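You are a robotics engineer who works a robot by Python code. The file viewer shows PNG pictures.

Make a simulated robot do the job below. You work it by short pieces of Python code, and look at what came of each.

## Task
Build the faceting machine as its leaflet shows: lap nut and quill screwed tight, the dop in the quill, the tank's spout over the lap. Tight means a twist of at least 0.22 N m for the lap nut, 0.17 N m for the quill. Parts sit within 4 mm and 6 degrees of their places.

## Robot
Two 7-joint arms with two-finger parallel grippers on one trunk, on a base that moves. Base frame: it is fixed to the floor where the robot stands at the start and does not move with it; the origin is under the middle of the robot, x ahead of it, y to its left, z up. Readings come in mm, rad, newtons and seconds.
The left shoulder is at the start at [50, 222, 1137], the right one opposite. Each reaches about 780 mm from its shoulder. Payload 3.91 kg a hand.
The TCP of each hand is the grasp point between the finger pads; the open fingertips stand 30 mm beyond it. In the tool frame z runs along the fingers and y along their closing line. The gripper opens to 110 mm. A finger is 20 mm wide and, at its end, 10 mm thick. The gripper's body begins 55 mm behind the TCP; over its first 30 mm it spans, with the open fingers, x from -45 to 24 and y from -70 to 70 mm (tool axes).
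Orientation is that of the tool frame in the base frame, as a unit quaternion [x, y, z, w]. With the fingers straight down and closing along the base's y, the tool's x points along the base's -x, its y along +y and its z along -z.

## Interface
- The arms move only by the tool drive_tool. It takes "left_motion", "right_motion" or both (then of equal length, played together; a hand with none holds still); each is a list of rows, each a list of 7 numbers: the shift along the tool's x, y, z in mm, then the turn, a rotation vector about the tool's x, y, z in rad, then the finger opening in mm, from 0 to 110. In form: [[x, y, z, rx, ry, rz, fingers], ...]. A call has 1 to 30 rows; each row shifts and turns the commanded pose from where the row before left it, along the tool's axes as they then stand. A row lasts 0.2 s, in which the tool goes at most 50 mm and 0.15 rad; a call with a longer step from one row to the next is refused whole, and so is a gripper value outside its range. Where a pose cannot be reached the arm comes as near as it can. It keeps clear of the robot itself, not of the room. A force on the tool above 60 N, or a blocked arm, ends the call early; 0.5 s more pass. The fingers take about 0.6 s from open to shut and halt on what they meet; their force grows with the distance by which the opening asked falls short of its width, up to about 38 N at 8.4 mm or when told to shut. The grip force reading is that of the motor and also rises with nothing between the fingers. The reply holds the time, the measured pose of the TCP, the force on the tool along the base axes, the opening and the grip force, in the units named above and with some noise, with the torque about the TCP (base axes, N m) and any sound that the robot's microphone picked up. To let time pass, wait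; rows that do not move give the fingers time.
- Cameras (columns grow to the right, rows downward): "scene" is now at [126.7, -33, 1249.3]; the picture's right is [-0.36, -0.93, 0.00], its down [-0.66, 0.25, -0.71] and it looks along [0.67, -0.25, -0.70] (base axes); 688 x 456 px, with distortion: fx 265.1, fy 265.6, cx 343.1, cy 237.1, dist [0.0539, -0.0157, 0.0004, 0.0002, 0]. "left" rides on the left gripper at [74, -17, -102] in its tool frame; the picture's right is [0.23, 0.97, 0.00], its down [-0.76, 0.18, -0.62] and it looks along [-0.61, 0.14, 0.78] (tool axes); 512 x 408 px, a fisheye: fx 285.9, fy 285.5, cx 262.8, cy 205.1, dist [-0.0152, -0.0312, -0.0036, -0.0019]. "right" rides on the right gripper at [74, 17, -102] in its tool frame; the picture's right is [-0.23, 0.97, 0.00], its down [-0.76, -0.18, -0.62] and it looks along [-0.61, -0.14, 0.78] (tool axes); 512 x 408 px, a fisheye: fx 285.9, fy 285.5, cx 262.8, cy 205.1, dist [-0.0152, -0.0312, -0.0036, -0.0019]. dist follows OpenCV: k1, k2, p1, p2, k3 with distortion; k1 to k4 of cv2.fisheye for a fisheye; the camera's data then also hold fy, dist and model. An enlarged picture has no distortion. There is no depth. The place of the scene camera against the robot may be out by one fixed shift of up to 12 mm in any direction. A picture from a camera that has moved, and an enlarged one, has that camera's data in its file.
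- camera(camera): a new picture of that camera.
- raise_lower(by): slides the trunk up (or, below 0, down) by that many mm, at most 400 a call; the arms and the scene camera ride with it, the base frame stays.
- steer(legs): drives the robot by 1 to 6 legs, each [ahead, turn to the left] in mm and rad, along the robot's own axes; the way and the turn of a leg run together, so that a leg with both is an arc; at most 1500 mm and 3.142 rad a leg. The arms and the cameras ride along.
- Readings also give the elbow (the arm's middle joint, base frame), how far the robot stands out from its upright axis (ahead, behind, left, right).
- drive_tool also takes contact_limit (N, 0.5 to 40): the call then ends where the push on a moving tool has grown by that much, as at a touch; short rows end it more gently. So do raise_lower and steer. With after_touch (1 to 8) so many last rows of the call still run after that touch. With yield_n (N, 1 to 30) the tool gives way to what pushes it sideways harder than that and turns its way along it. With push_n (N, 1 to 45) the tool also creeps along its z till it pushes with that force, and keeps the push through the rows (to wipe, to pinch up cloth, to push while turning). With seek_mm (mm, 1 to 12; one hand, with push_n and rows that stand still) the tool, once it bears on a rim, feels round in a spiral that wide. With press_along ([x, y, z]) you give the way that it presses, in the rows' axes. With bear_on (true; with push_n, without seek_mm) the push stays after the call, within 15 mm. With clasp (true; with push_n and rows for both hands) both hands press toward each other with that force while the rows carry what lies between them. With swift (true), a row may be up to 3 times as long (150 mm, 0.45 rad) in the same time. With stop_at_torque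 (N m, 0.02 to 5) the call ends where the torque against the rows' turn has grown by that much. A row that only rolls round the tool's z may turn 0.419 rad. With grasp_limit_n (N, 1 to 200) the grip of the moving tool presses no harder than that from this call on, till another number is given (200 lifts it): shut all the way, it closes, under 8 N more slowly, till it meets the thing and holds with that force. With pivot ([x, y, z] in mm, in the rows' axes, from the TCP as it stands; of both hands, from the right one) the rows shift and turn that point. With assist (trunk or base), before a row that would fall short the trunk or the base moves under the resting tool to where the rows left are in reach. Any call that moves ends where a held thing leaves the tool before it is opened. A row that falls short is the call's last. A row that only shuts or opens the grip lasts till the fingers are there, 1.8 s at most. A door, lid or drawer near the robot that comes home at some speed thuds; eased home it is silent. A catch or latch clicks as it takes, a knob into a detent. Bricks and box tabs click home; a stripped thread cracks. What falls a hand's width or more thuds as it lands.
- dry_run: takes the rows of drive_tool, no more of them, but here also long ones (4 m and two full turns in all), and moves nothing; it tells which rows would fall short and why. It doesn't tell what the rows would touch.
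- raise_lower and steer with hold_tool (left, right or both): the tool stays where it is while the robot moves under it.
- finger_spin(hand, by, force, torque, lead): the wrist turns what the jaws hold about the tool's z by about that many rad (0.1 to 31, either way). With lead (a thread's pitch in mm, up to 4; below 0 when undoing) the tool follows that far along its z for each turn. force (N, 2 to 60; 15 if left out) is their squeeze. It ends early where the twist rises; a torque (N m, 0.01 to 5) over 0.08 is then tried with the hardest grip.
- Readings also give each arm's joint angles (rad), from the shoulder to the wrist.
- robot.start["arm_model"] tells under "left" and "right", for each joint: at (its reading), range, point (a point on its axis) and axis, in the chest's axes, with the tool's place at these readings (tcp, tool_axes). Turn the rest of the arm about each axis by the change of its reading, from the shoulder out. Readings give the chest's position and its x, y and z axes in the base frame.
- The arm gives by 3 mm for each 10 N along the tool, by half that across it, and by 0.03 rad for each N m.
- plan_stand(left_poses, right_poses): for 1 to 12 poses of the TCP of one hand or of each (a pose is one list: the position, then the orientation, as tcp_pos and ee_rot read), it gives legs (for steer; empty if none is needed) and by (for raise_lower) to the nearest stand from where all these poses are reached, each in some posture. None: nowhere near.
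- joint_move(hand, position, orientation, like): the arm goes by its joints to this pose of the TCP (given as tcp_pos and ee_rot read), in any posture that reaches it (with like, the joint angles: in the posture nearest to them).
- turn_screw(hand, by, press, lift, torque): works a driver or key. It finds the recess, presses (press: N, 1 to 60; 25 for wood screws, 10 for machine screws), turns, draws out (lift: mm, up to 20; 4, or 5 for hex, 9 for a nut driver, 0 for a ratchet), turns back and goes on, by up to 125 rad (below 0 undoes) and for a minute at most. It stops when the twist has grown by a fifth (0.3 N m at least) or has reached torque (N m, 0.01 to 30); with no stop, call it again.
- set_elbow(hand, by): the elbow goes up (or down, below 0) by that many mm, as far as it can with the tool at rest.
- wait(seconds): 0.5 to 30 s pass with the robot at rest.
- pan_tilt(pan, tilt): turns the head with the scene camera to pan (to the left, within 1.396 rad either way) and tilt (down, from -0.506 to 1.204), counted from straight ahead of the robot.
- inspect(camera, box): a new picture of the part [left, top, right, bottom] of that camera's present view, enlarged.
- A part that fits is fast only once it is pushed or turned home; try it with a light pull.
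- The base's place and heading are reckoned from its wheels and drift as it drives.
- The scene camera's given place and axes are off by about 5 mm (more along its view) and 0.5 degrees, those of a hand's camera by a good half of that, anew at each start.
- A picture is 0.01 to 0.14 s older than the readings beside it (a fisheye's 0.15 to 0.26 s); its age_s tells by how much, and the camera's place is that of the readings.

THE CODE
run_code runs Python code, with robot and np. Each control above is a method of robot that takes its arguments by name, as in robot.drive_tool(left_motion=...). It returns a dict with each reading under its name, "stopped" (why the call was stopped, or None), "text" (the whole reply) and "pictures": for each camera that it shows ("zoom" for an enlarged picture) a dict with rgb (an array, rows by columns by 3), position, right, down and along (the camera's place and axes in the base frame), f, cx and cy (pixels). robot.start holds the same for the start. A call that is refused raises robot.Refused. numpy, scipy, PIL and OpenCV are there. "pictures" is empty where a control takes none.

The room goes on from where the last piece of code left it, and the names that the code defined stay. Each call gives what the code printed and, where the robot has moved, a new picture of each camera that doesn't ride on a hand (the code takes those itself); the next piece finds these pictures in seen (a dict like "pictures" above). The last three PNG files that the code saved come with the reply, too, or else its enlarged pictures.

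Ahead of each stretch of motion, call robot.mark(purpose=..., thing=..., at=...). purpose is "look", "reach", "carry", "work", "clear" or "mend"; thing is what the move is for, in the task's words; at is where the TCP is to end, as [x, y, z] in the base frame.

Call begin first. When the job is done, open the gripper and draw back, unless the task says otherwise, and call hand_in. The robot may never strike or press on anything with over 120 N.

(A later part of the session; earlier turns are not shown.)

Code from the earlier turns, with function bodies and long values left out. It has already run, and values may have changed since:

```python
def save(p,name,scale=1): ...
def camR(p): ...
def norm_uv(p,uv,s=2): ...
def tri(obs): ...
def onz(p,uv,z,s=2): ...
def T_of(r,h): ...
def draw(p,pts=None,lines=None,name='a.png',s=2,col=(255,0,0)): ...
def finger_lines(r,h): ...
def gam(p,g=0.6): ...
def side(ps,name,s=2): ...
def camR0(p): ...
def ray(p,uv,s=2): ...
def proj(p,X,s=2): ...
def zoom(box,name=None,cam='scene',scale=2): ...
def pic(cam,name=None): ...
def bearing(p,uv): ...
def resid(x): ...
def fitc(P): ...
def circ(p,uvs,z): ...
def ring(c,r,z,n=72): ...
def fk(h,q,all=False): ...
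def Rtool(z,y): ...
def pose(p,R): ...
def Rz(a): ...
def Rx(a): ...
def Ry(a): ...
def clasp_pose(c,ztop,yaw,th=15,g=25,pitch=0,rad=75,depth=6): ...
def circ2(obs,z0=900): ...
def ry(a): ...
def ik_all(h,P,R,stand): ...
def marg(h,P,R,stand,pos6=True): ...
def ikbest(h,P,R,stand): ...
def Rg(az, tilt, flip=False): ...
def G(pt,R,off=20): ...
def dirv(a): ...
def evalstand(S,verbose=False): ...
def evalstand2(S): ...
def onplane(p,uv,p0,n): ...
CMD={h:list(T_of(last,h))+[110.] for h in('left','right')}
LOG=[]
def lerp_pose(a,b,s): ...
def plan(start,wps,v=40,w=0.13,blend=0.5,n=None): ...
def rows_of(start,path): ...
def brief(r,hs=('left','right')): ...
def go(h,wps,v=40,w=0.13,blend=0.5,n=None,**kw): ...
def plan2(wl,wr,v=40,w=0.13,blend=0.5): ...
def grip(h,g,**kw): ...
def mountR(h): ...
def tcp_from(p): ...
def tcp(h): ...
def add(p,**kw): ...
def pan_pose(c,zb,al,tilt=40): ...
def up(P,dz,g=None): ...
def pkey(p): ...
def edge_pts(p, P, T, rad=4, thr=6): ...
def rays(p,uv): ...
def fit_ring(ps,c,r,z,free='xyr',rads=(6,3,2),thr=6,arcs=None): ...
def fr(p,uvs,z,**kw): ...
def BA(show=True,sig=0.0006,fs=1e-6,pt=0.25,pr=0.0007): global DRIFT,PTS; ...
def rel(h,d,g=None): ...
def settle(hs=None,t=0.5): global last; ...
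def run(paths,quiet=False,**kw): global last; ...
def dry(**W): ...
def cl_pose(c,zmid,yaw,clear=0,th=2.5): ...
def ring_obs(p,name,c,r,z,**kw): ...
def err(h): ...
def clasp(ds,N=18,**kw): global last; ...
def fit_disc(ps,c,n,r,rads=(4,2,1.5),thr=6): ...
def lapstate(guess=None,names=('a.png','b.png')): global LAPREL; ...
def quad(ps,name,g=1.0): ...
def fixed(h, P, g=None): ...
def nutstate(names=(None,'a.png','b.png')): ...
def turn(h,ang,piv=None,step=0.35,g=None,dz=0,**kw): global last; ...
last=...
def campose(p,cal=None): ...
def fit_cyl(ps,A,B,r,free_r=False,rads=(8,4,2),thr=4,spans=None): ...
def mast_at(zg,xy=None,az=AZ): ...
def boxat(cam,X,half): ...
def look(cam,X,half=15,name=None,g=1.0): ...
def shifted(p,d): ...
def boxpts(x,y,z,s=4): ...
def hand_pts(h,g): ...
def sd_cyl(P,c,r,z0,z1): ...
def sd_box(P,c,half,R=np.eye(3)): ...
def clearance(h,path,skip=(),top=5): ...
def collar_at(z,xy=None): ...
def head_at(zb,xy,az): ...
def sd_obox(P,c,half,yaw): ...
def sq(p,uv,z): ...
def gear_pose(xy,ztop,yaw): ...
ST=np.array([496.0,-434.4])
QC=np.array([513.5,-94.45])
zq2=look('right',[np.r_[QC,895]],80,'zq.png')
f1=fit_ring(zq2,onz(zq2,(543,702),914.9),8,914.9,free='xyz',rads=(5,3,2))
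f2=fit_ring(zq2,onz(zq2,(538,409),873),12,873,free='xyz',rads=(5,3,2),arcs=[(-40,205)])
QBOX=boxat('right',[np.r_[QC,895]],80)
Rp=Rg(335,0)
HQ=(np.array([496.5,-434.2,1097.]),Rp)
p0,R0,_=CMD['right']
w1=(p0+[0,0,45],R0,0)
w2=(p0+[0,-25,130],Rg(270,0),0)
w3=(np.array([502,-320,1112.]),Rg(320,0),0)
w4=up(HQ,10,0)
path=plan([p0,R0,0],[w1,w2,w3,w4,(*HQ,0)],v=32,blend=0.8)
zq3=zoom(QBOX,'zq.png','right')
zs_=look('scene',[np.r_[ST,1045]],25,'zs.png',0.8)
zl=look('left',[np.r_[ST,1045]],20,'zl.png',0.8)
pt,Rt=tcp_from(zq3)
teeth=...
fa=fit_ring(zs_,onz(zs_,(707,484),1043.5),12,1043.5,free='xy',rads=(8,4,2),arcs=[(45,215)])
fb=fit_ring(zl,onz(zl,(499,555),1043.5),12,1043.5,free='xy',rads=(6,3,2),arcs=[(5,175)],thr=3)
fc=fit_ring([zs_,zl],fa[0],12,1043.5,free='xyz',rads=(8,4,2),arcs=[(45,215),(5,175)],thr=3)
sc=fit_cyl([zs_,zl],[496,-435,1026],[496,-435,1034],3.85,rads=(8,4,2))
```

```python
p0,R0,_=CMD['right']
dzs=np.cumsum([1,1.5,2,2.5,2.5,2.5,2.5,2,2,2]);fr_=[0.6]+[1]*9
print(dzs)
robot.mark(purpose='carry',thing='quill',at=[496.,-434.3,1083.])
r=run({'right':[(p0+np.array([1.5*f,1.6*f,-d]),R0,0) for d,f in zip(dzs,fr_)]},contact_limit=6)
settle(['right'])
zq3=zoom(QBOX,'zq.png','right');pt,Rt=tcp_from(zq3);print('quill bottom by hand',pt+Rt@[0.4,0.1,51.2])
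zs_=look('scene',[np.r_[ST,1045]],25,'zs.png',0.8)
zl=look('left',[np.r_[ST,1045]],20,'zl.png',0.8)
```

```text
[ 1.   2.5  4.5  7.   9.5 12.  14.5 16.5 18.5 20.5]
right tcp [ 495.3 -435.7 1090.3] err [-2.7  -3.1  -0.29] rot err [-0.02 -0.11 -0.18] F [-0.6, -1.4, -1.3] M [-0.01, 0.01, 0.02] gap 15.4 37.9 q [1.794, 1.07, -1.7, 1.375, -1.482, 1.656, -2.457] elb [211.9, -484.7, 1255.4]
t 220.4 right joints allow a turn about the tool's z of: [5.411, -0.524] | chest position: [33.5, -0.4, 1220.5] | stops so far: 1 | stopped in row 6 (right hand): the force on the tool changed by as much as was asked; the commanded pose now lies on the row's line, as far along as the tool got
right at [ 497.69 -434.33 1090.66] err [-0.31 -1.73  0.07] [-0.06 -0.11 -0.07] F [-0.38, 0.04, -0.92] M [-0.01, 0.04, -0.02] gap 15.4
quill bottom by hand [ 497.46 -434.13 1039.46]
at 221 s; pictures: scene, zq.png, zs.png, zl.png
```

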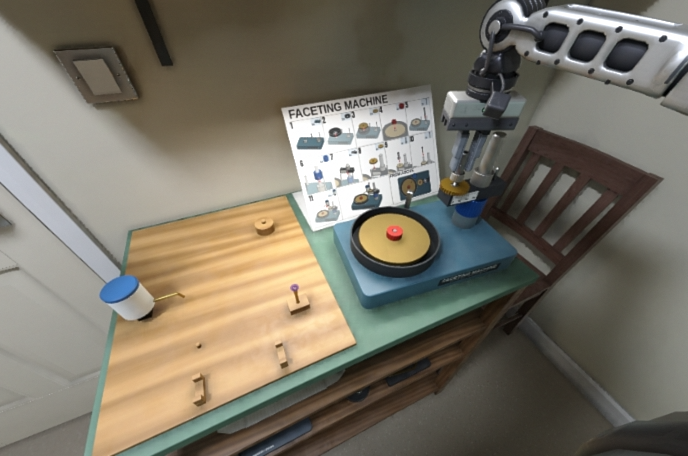

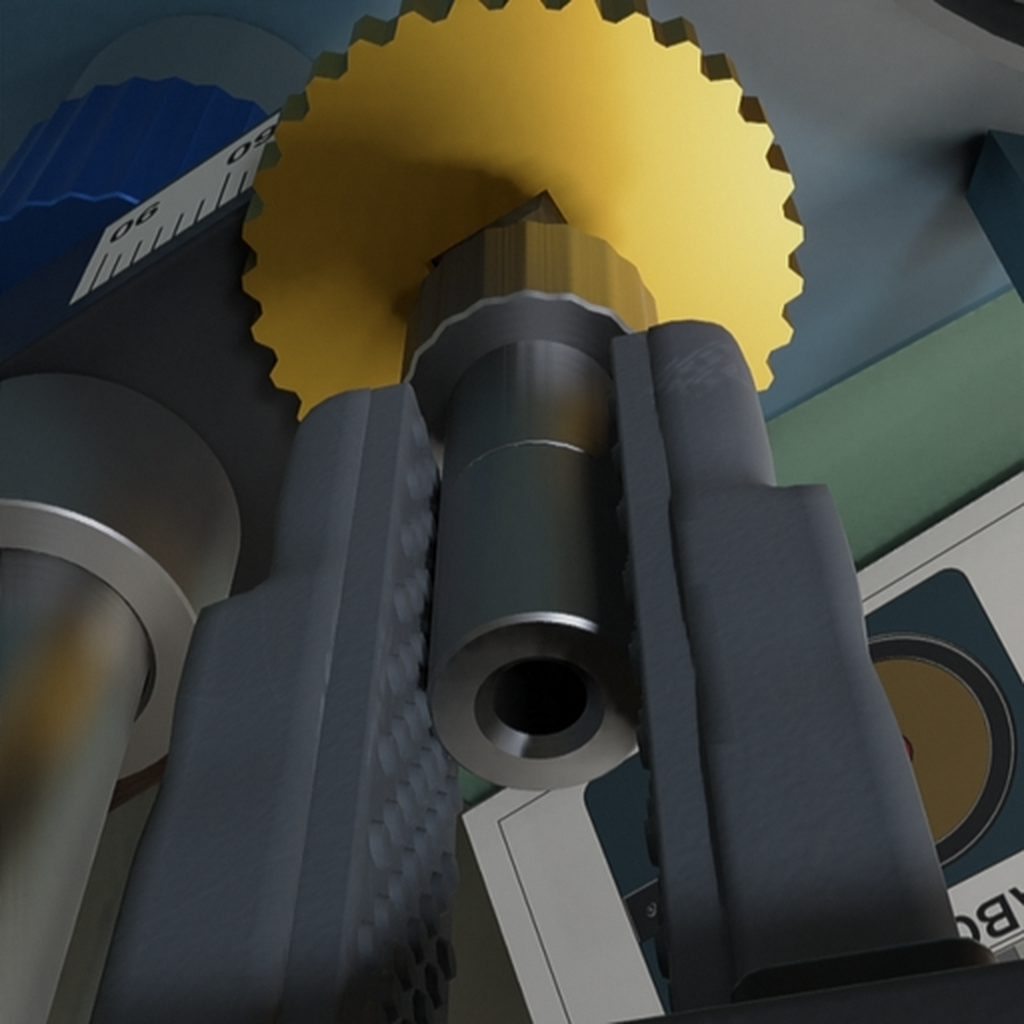

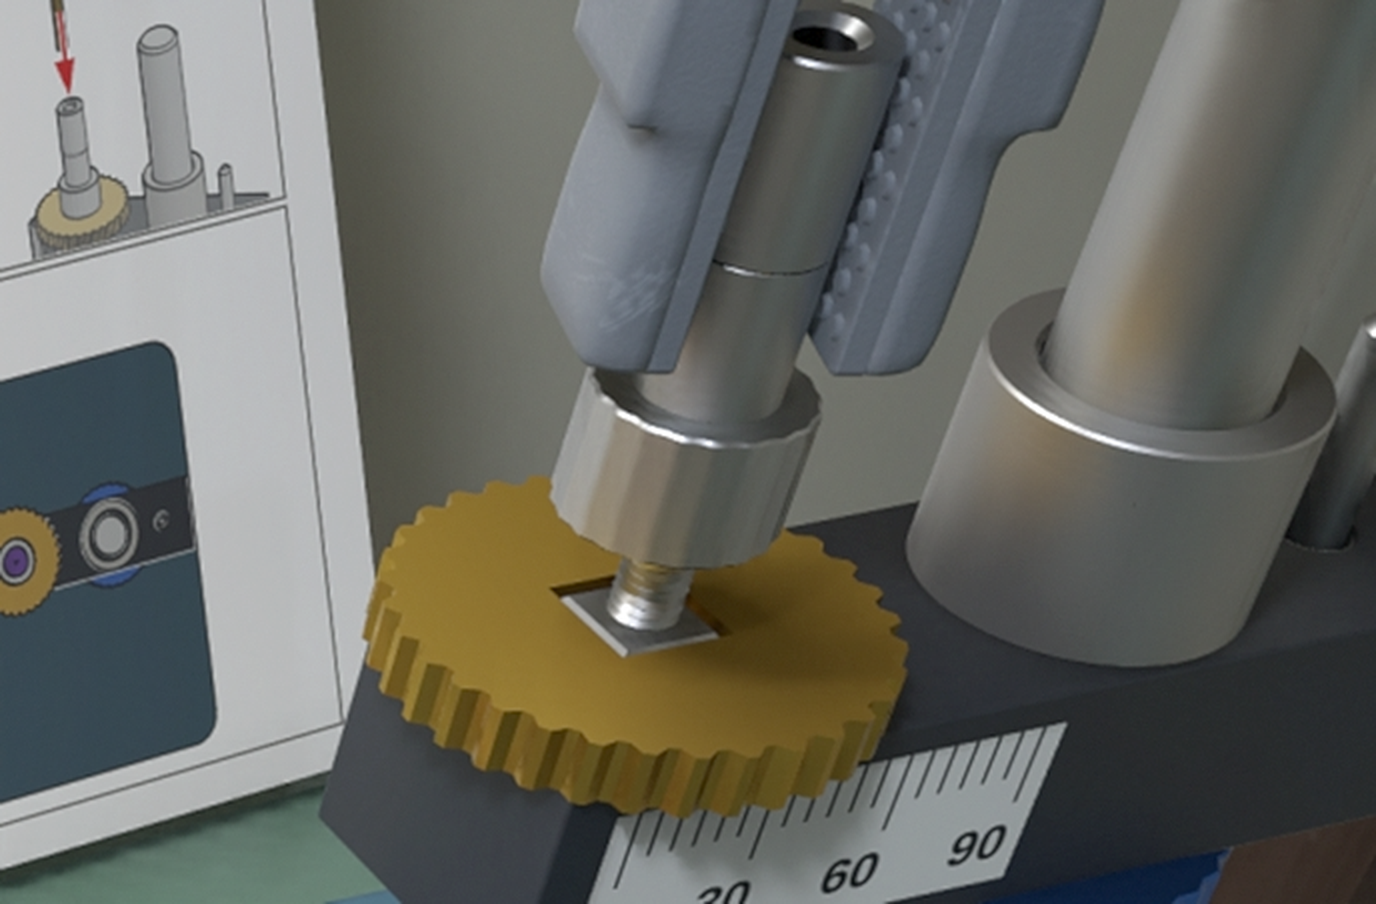

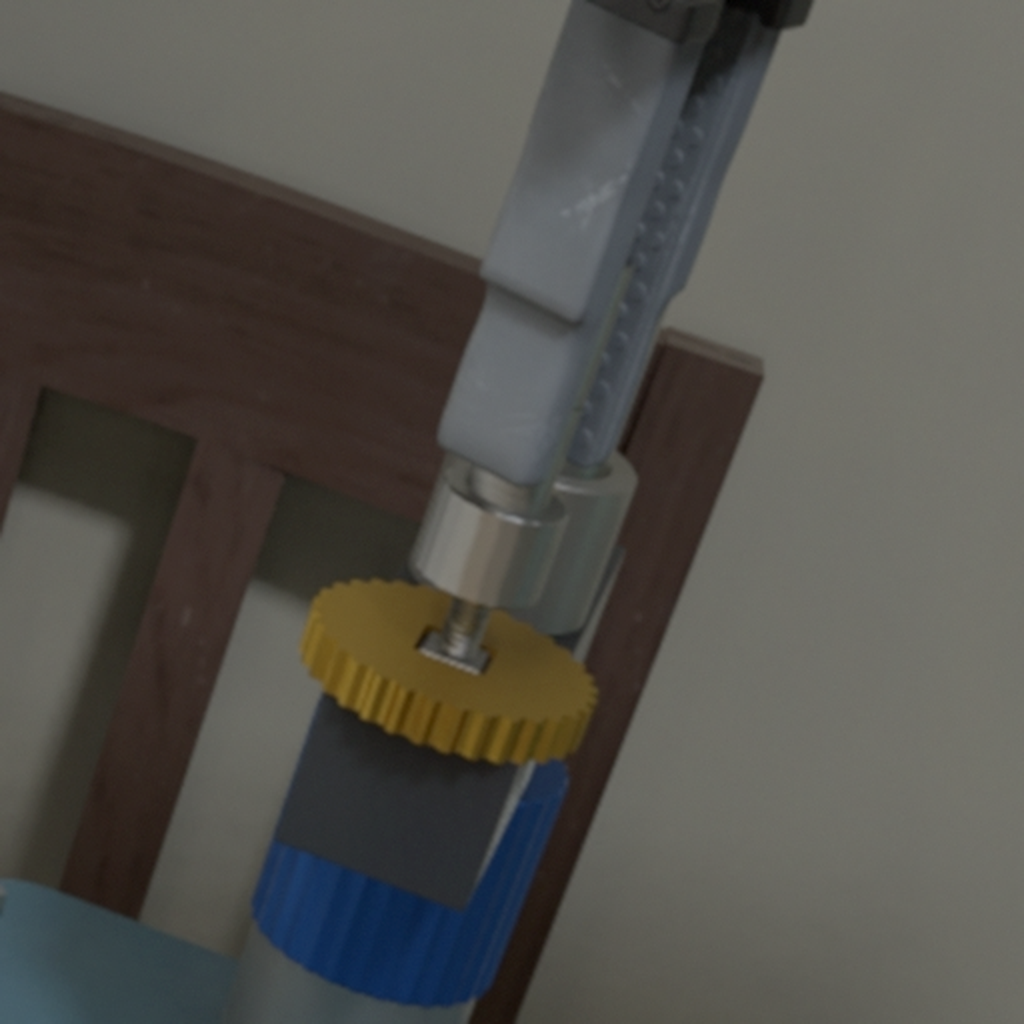

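```python
def gearfit(p,uvs):
    zs=np.arange(1018,1034,0.1);rr=np.array([circ(p,uvs,z)[1] for z in zs]);z=zs[np.argmin(abs(rr-29.0))];return circ(p,uvs,z),z
uvs=[(272,382),(253,336),(243,283),(244,230),(256,180),(768,386),(790,342),(802,289),(803,234),(794,187)]
print(gearfit(zq3,uvs),[ (z,circ(zq3,uvs,z)[0],onz(zq3,(546,190),z)) for z in (1025,1026)])
fc=fit_ring([zs_,zl],tri([(zs_,(664,508)),(zl,(474,578))])[0],12,1036,free='xyz',rads=(8,4,2),arcs=[(45,215),(5,175)],thr=3);print('both',fc)
print('stud foot',tri([(zs_,(644,610)),(zl,(456,649))]))
draw(zs_,lines=[ring(fc[0],12,fc[0][2]),ring(fc[0],3.9,1023.5)],name='zs.png')
draw(zl,lines=[ring(fc[0],12,fc[0][2]),ring(fc[0],3.9,1023.5)],name='zl.png')
print(LOG[-1])
```

```text
((array([ 497.17, -435.  ]), np.float64(29.0), 0.08), np.float64(1024.2000000000014)) [(1025, array([ 496.88, -434.78]), array([ 490.25, -426.64, 1025.  ])), (1026, array([ 496.53, -434.51]), array([ 489.94, -426.42, 1026.  ]))]
both (array([ 497.37, -434.83, 1036.84,   12.  ]), 0.23, 111)
stud foot (array([ 496.04, -435.61, 1023.91]), array([0.25, 0.25]))
clock: 220.4
left_tcp_pos: [530.5, 269.5, 1199.8]
left_ee_rot: [0.586, -0.492, 0.491, 0.416]
left_wrist_force: [0.2, 1.7, -0.3]
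left_moment: [0.0, 0.01, -0.02]
left_finger_gap: 15.2
left_finger_force: 0.0
left_joint angles: [1.302, 1.271, -1.183, 1.433, -0.321, 1.23, -1.379]
left_elbow: [214.3, 492.2, 1200.3]
right_tcp_pos: [495.3, -435.7, 1090.3]
right_ee_rot: [0.218, 0.976, 0.0, 0.001]
right_wrist_force: [-0.6, -1.4, -1.3]
right_moment: [-0.01, 0.01, 0.02]
right_finger_gap: 15.4
right_finger_force: 37.9
right_joint angles: [1.794, 1.07, -1.7, 1.375, -1.482, 1.656, -2.457]
right_elbow: [211.9, -484.7, 1255.4]
right joints allow a turn about the tool's z of: [5.411, -0.524]
trunk travel left (down, up): [-463.0, 19.0]
robot x, y, heading: [34.1, 1.1, -0.053]
stands out: [535.0, 293.0, 559.0, 534.0]
chest position: [33.5, -0.4, 1220.5]
chest axes: [[0.9985, -0.0551, 0.0001], [0.0551, 0.9985, 0.0001], [-0.0001, -0.0001, 1.0]]
head pan, tilt: [-0.363, 0.777]
stops so far: 1
stopped in row 6 (right hand): the force on the tool changed by as much as was asked; the commanded pose now lies on the row's line, as far along as the tool got
at 221 s; pictures: zs.png, zl.png
```

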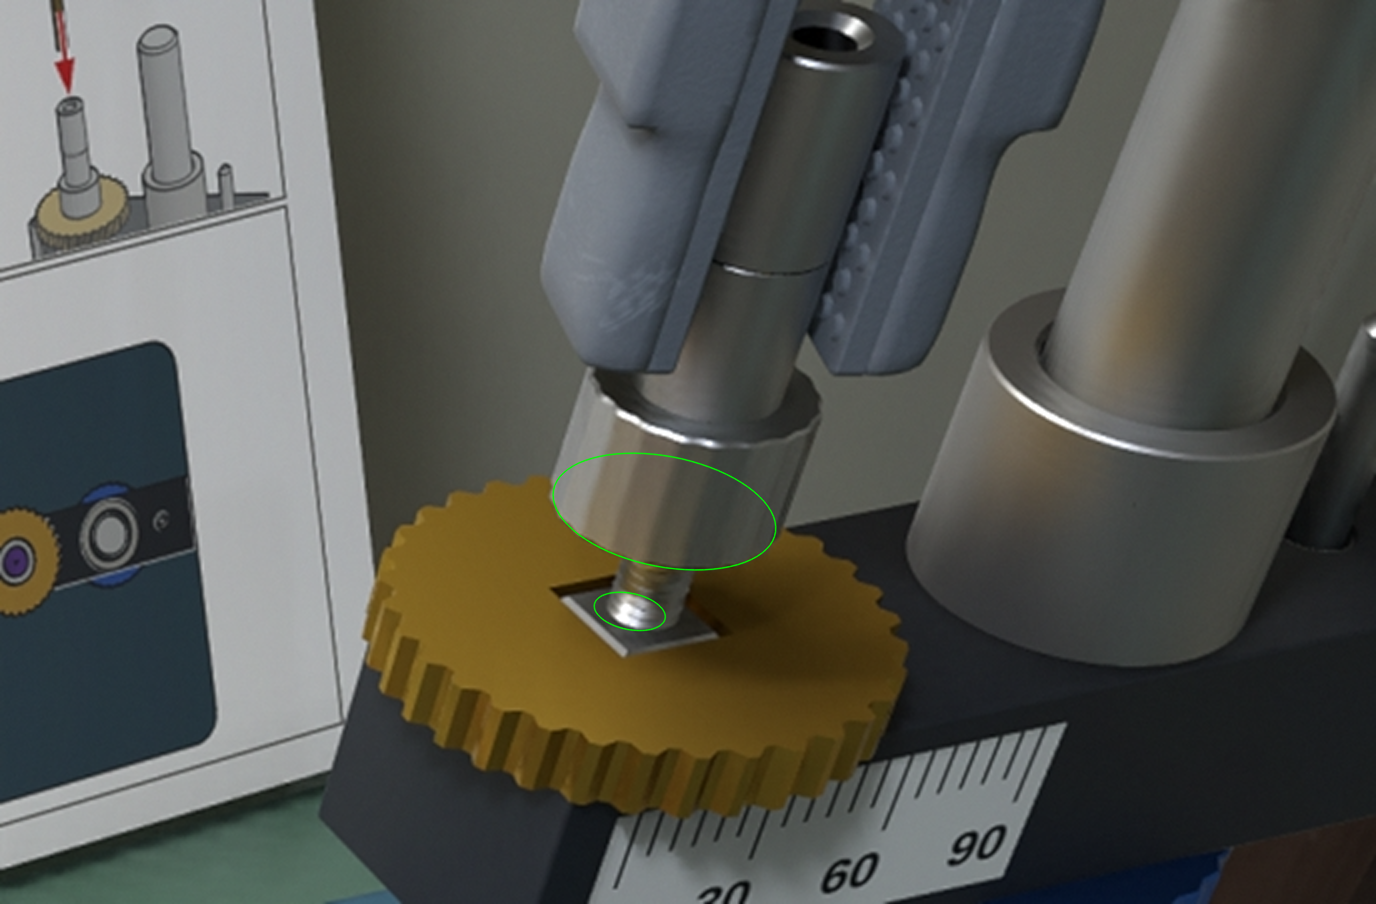

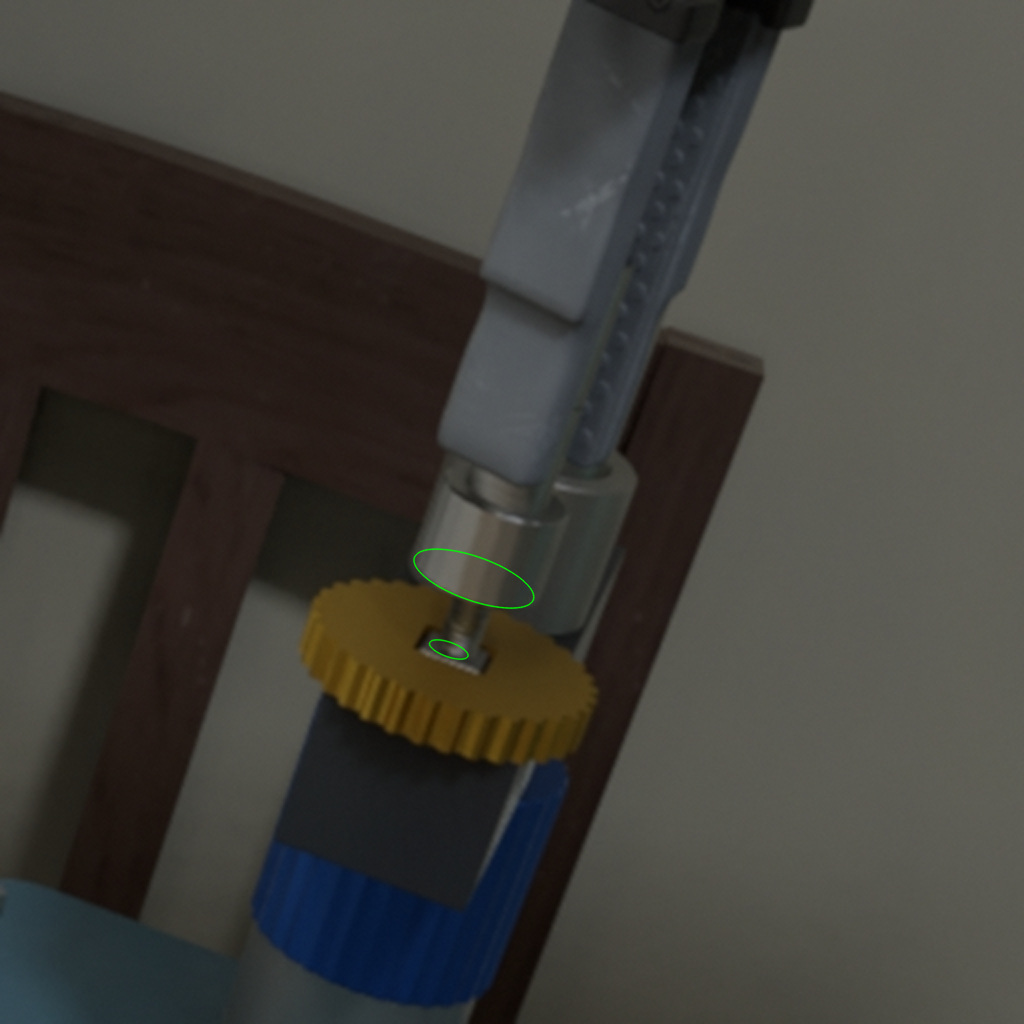

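```python
p0,R0,_=CMD['right']
dzs=np.cumsum([0,0.7,1.3,1.5,2,2,2,2,2,1.5])
r=run({'right':[(p0+np.array([-1.2,-0.8,-d]),R0,0) for d in dzs]},contact_limit=8)
settle(['right'])
zq3=zoom(QBOX,'zq.png','right');pt,Rt=tcp_from(zq3);qb=pt+Rt@[0.4,0.1,51.2];print('quill bottom by hand',qb)
zs_=look('scene',[np.r_[ST,1045]],25,'zs.png',0.8)
zl=look('left',[np.r_[ST,1045]],20,'zl.png',0.8)
```

```text
right tcp [ 494.6 -435.9 1083.5] err [-2.2  -2.5   0.89] rot err [-0.16 -0.2  -0.18] F [0.3, -2.0, 1.5] M [-0.09, 0.0, 0.0] gap 15.4 37.6 q [1.777, 1.077, -1.7, 1.386, -1.489, 1.637, -2.454] elb [210.0, -487.5, 1251.6]
t 223.4 right joints allow a turn about the tool's z of: [5.411, -0.524] | chest position: [33.5, -0.2, 1220.5] | stops so far: 1 | stopped in row 10 (right hand): the force on the tool changed by as much as was asked; the commanded pose now lies on the row's line, as far along as the tool got
right at [ 495.37 -435.29 1082.68] err [-1.43 -1.89  0.07] [-0.18 -0.13 -0.02] F [0.51, -0.13, 0.41] M [-0.07, -0.04, -0.01] gap 15.4
quill bottom by hand [ 495.16 -435.2  1031.48]
at 224 s; pictures: scene, zq.png, zs.png, zl.png
```

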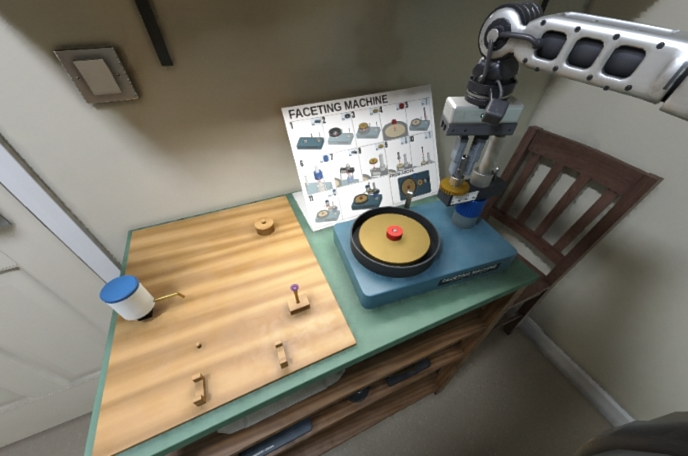

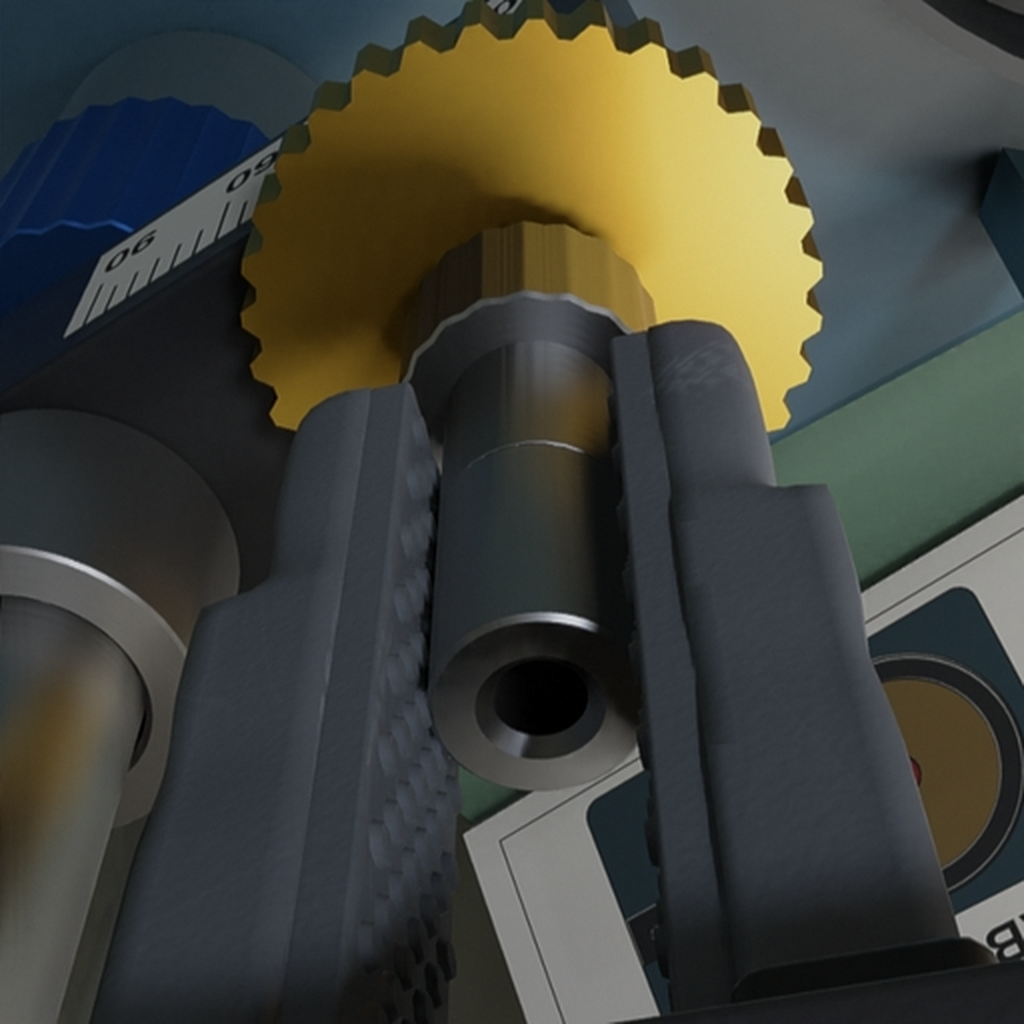

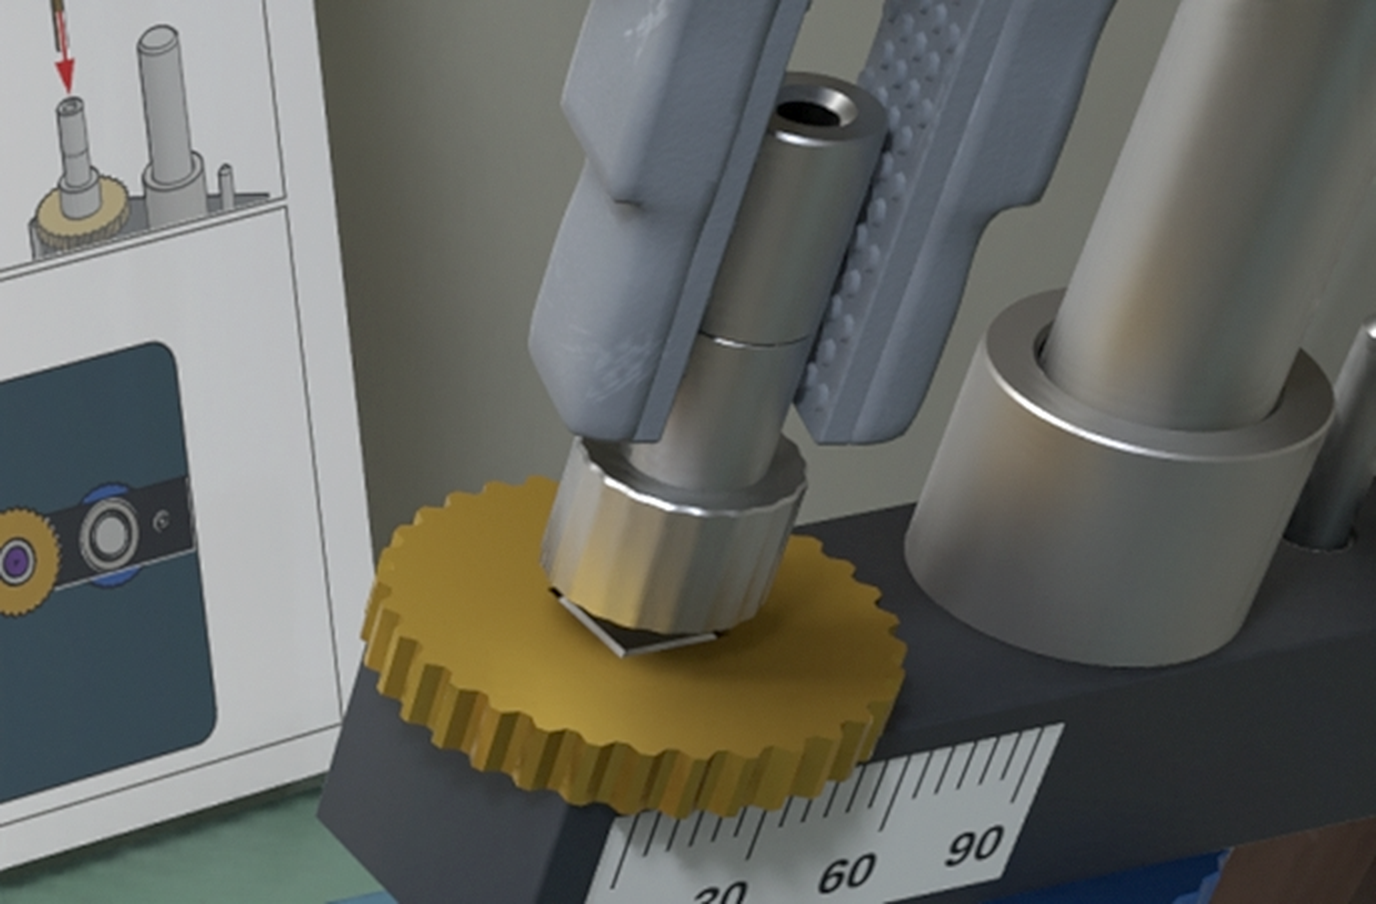

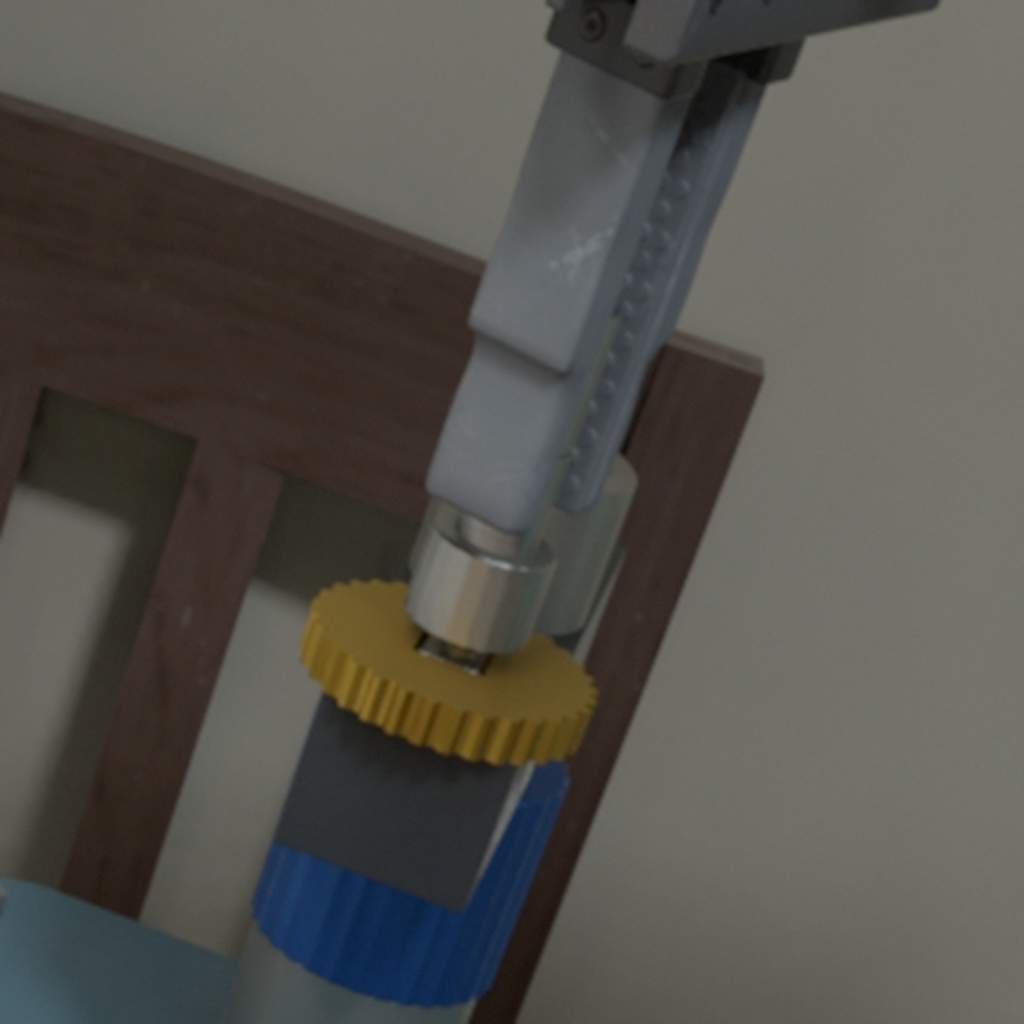

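```python
robot.mark(purpose='work',thing='quill',at=[496.,-434.5,1077.5])
r=turn('right',3.3,piv=[0.2,0.0,0],step=0.3,push_n=4,stop_at_torque=0.2)
settle(['right'])
zq3=zoom(QBOX,'zq.png','right');pt,Rt=tcp_from(zq3);qb=pt+Rt@[0.4,0.1,51.2];print('quill bottom by hand',qb)
zs_=look('scene',[np.r_[ST,1045]],25,'zs.png',0.8)
zl=look('left',[np.r_[ST,1090]],35,'zl.png',0.8)
```

```text
right tcp [ 495.3 -434.6 1081.8] err [-1.15 -1.4  -0.81] rot err [-0.18 -0.19 -0.37] F [0.8, 0.7, 2.8] M [-0.14, 0.03, 0.01] gap 15.4 37.4 q [1.719, 1.08, -1.618, 1.386, -1.522, 1.663, 0.85] elb [213.0, -489.1, 1243.4]
t 226.6 right joints allow a turn about the tool's z of: [2.094, -3.84] | chest position: [33.4, -0.1, 1220.6] | stops so far: 1
right at [ 495.58 -435.57 1082.28] err [-0.87 -2.37  0.02] [-0.16 -0.19 -0.26] F [1.14, -0.53, 3.04] M [-0.11, 0.06, 0.07] gap 15.4
quill bottom by hand [ 496.02 -436.02 1031.08]
at 227 s; pictures: scene, zq.png, zs.png, zl.png
```

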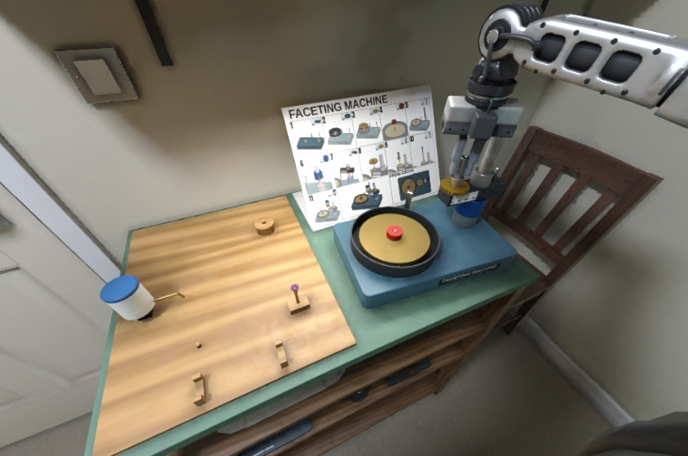

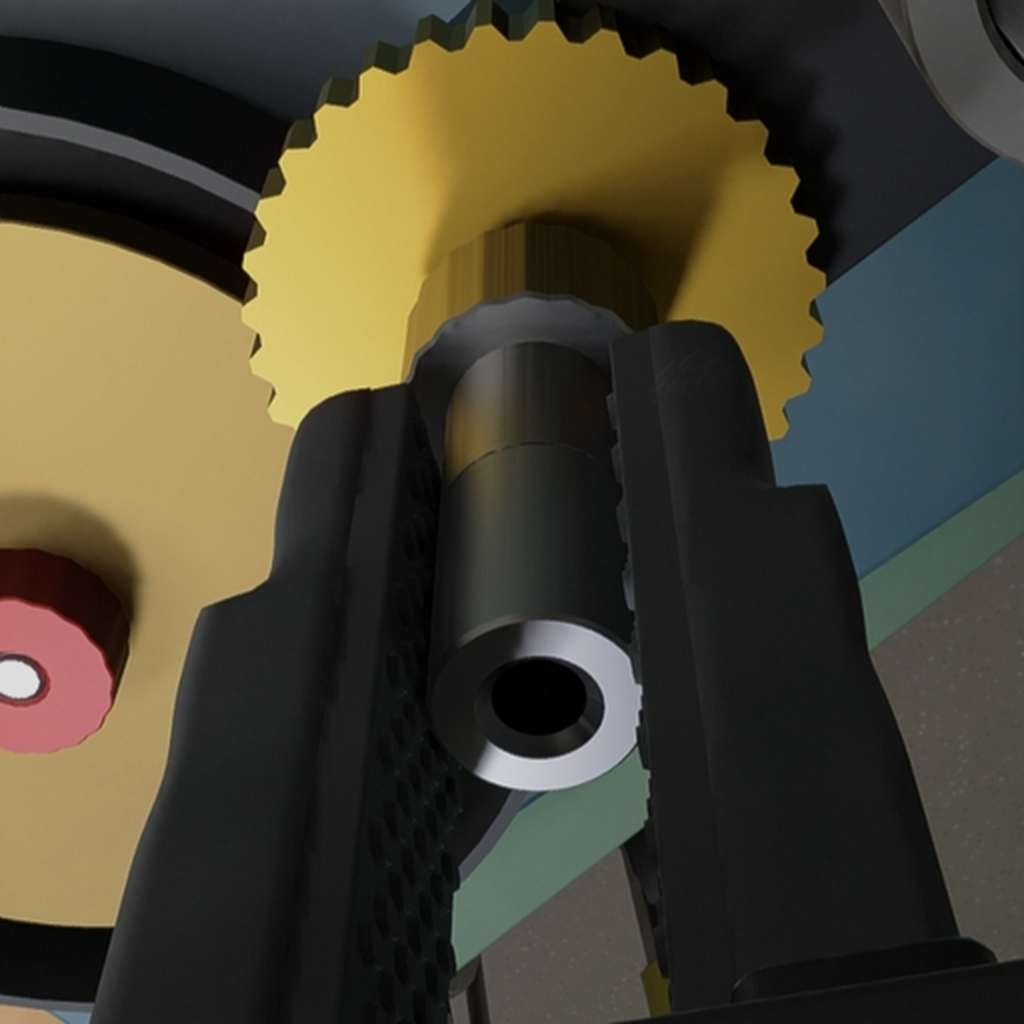

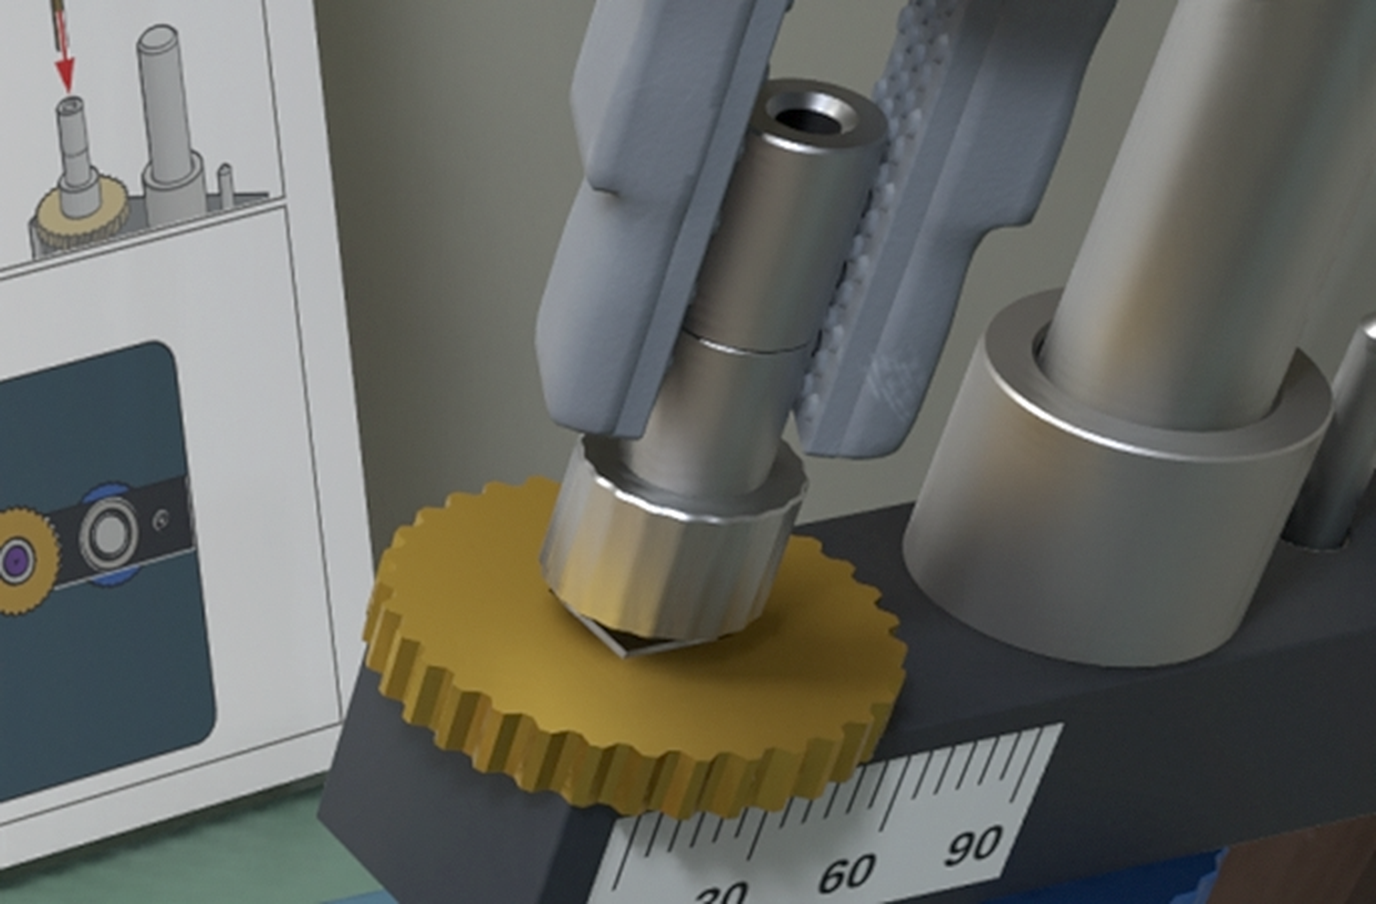

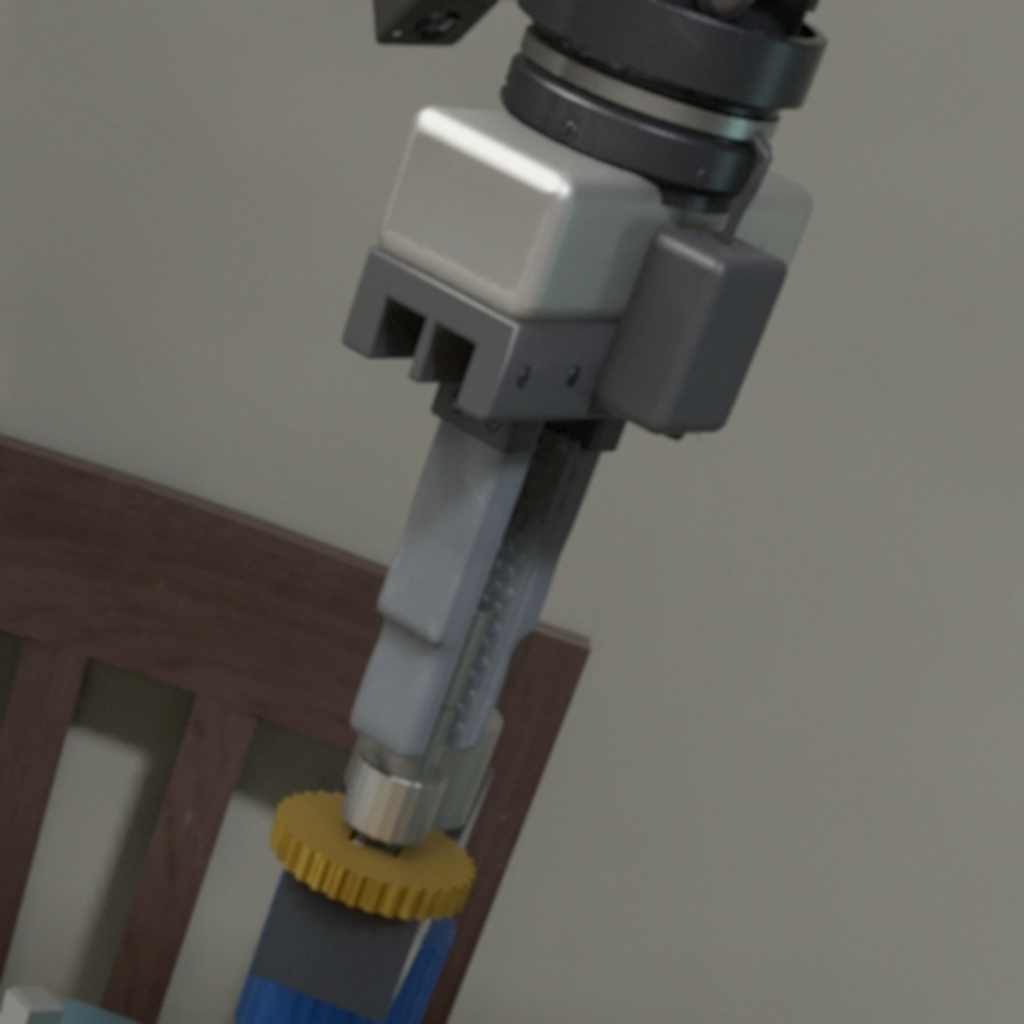

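```python
robot.mark(purpose='work',thing='quill',at=[496.,-434.5,1077.5])
RQ=robot.finger_spin(hand='right',by=27,force=18,torque=0.28,lead=1.25)
print(RQ['text'])
settle(['right'])
zq3=zoom(QBOX,'zq.png','right')
zs_=look('scene',[np.r_[ST,1045]],25,'zs.png',0.8)
zl=look('left',[np.r_[ST,1045]],20,'zl.png',0.8)
```

```text
clock: 286.9
left_tcp_pos: [530.5, 269.6, 1199.9]
left_ee_rot: [0.586, -0.492, 0.492, 0.416]
left_wrist_force: [-0.5, 0.1, 0.2]
left_mean force: [-0.05, -0.06, -0.25]
left_moment: [-0.04, 0.02, 0.02]
left_finger_gap: 15.2
left_finger_force: 0.1
left_joint angles: [1.302, 1.271, -1.183, 1.433, -0.321, 1.23, -1.379]
left_elbow: [214.3, 492.2, 1200.3]
right_tcp_pos: [497.8, -436.3, 1077.0]
right_ee_rot: [0.991, 0.133, 0.002, 0.002]
right_wrist_force: [-0.6, -0.5, 0.0]
right_mean force: [-0.49, -0.07, 0.19]
right_moment: [-0.01, -0.01, 0.0]
right_finger_gap: 25.8
right_finger_force: 0.0
right_joint angles: [1.302, 1.026, -1.005, 1.384, -1.78, 1.866, -0.037]
right_elbow: [223.2, -479.4, 1188.1]
trunk travel left (down, up): [-463.0, 20.0]
robot x, y, heading: [34.1, 1.2, -0.051]
stands out: [586.0, 293.0, 559.0, 535.0]
chest position: [33.6, -0.3, 1220.6]
chest axes: [[0.9985, -0.0549, 0.0], [0.0549, 0.9985, 0.0], [0.0, 0.0, 1.0]]
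head pan, tilt: [-0.363, 0.777]
stops so far: 1
fingers rolled: 21.974
strokes: 11
stopped: it turns too hard, or the strokes slip, at about 0.26 N m
right at [ 495.77 -435.11 1077.33] err [-0.68 -1.9  -4.93] [-0.29 -0.19 49.42] F [0.19, -0.04, 0.3] M [0.0, -0.01, 0.0] gap 25.8
at 287 s; pictures: scene, zq.png, zs.png, zl.png
```

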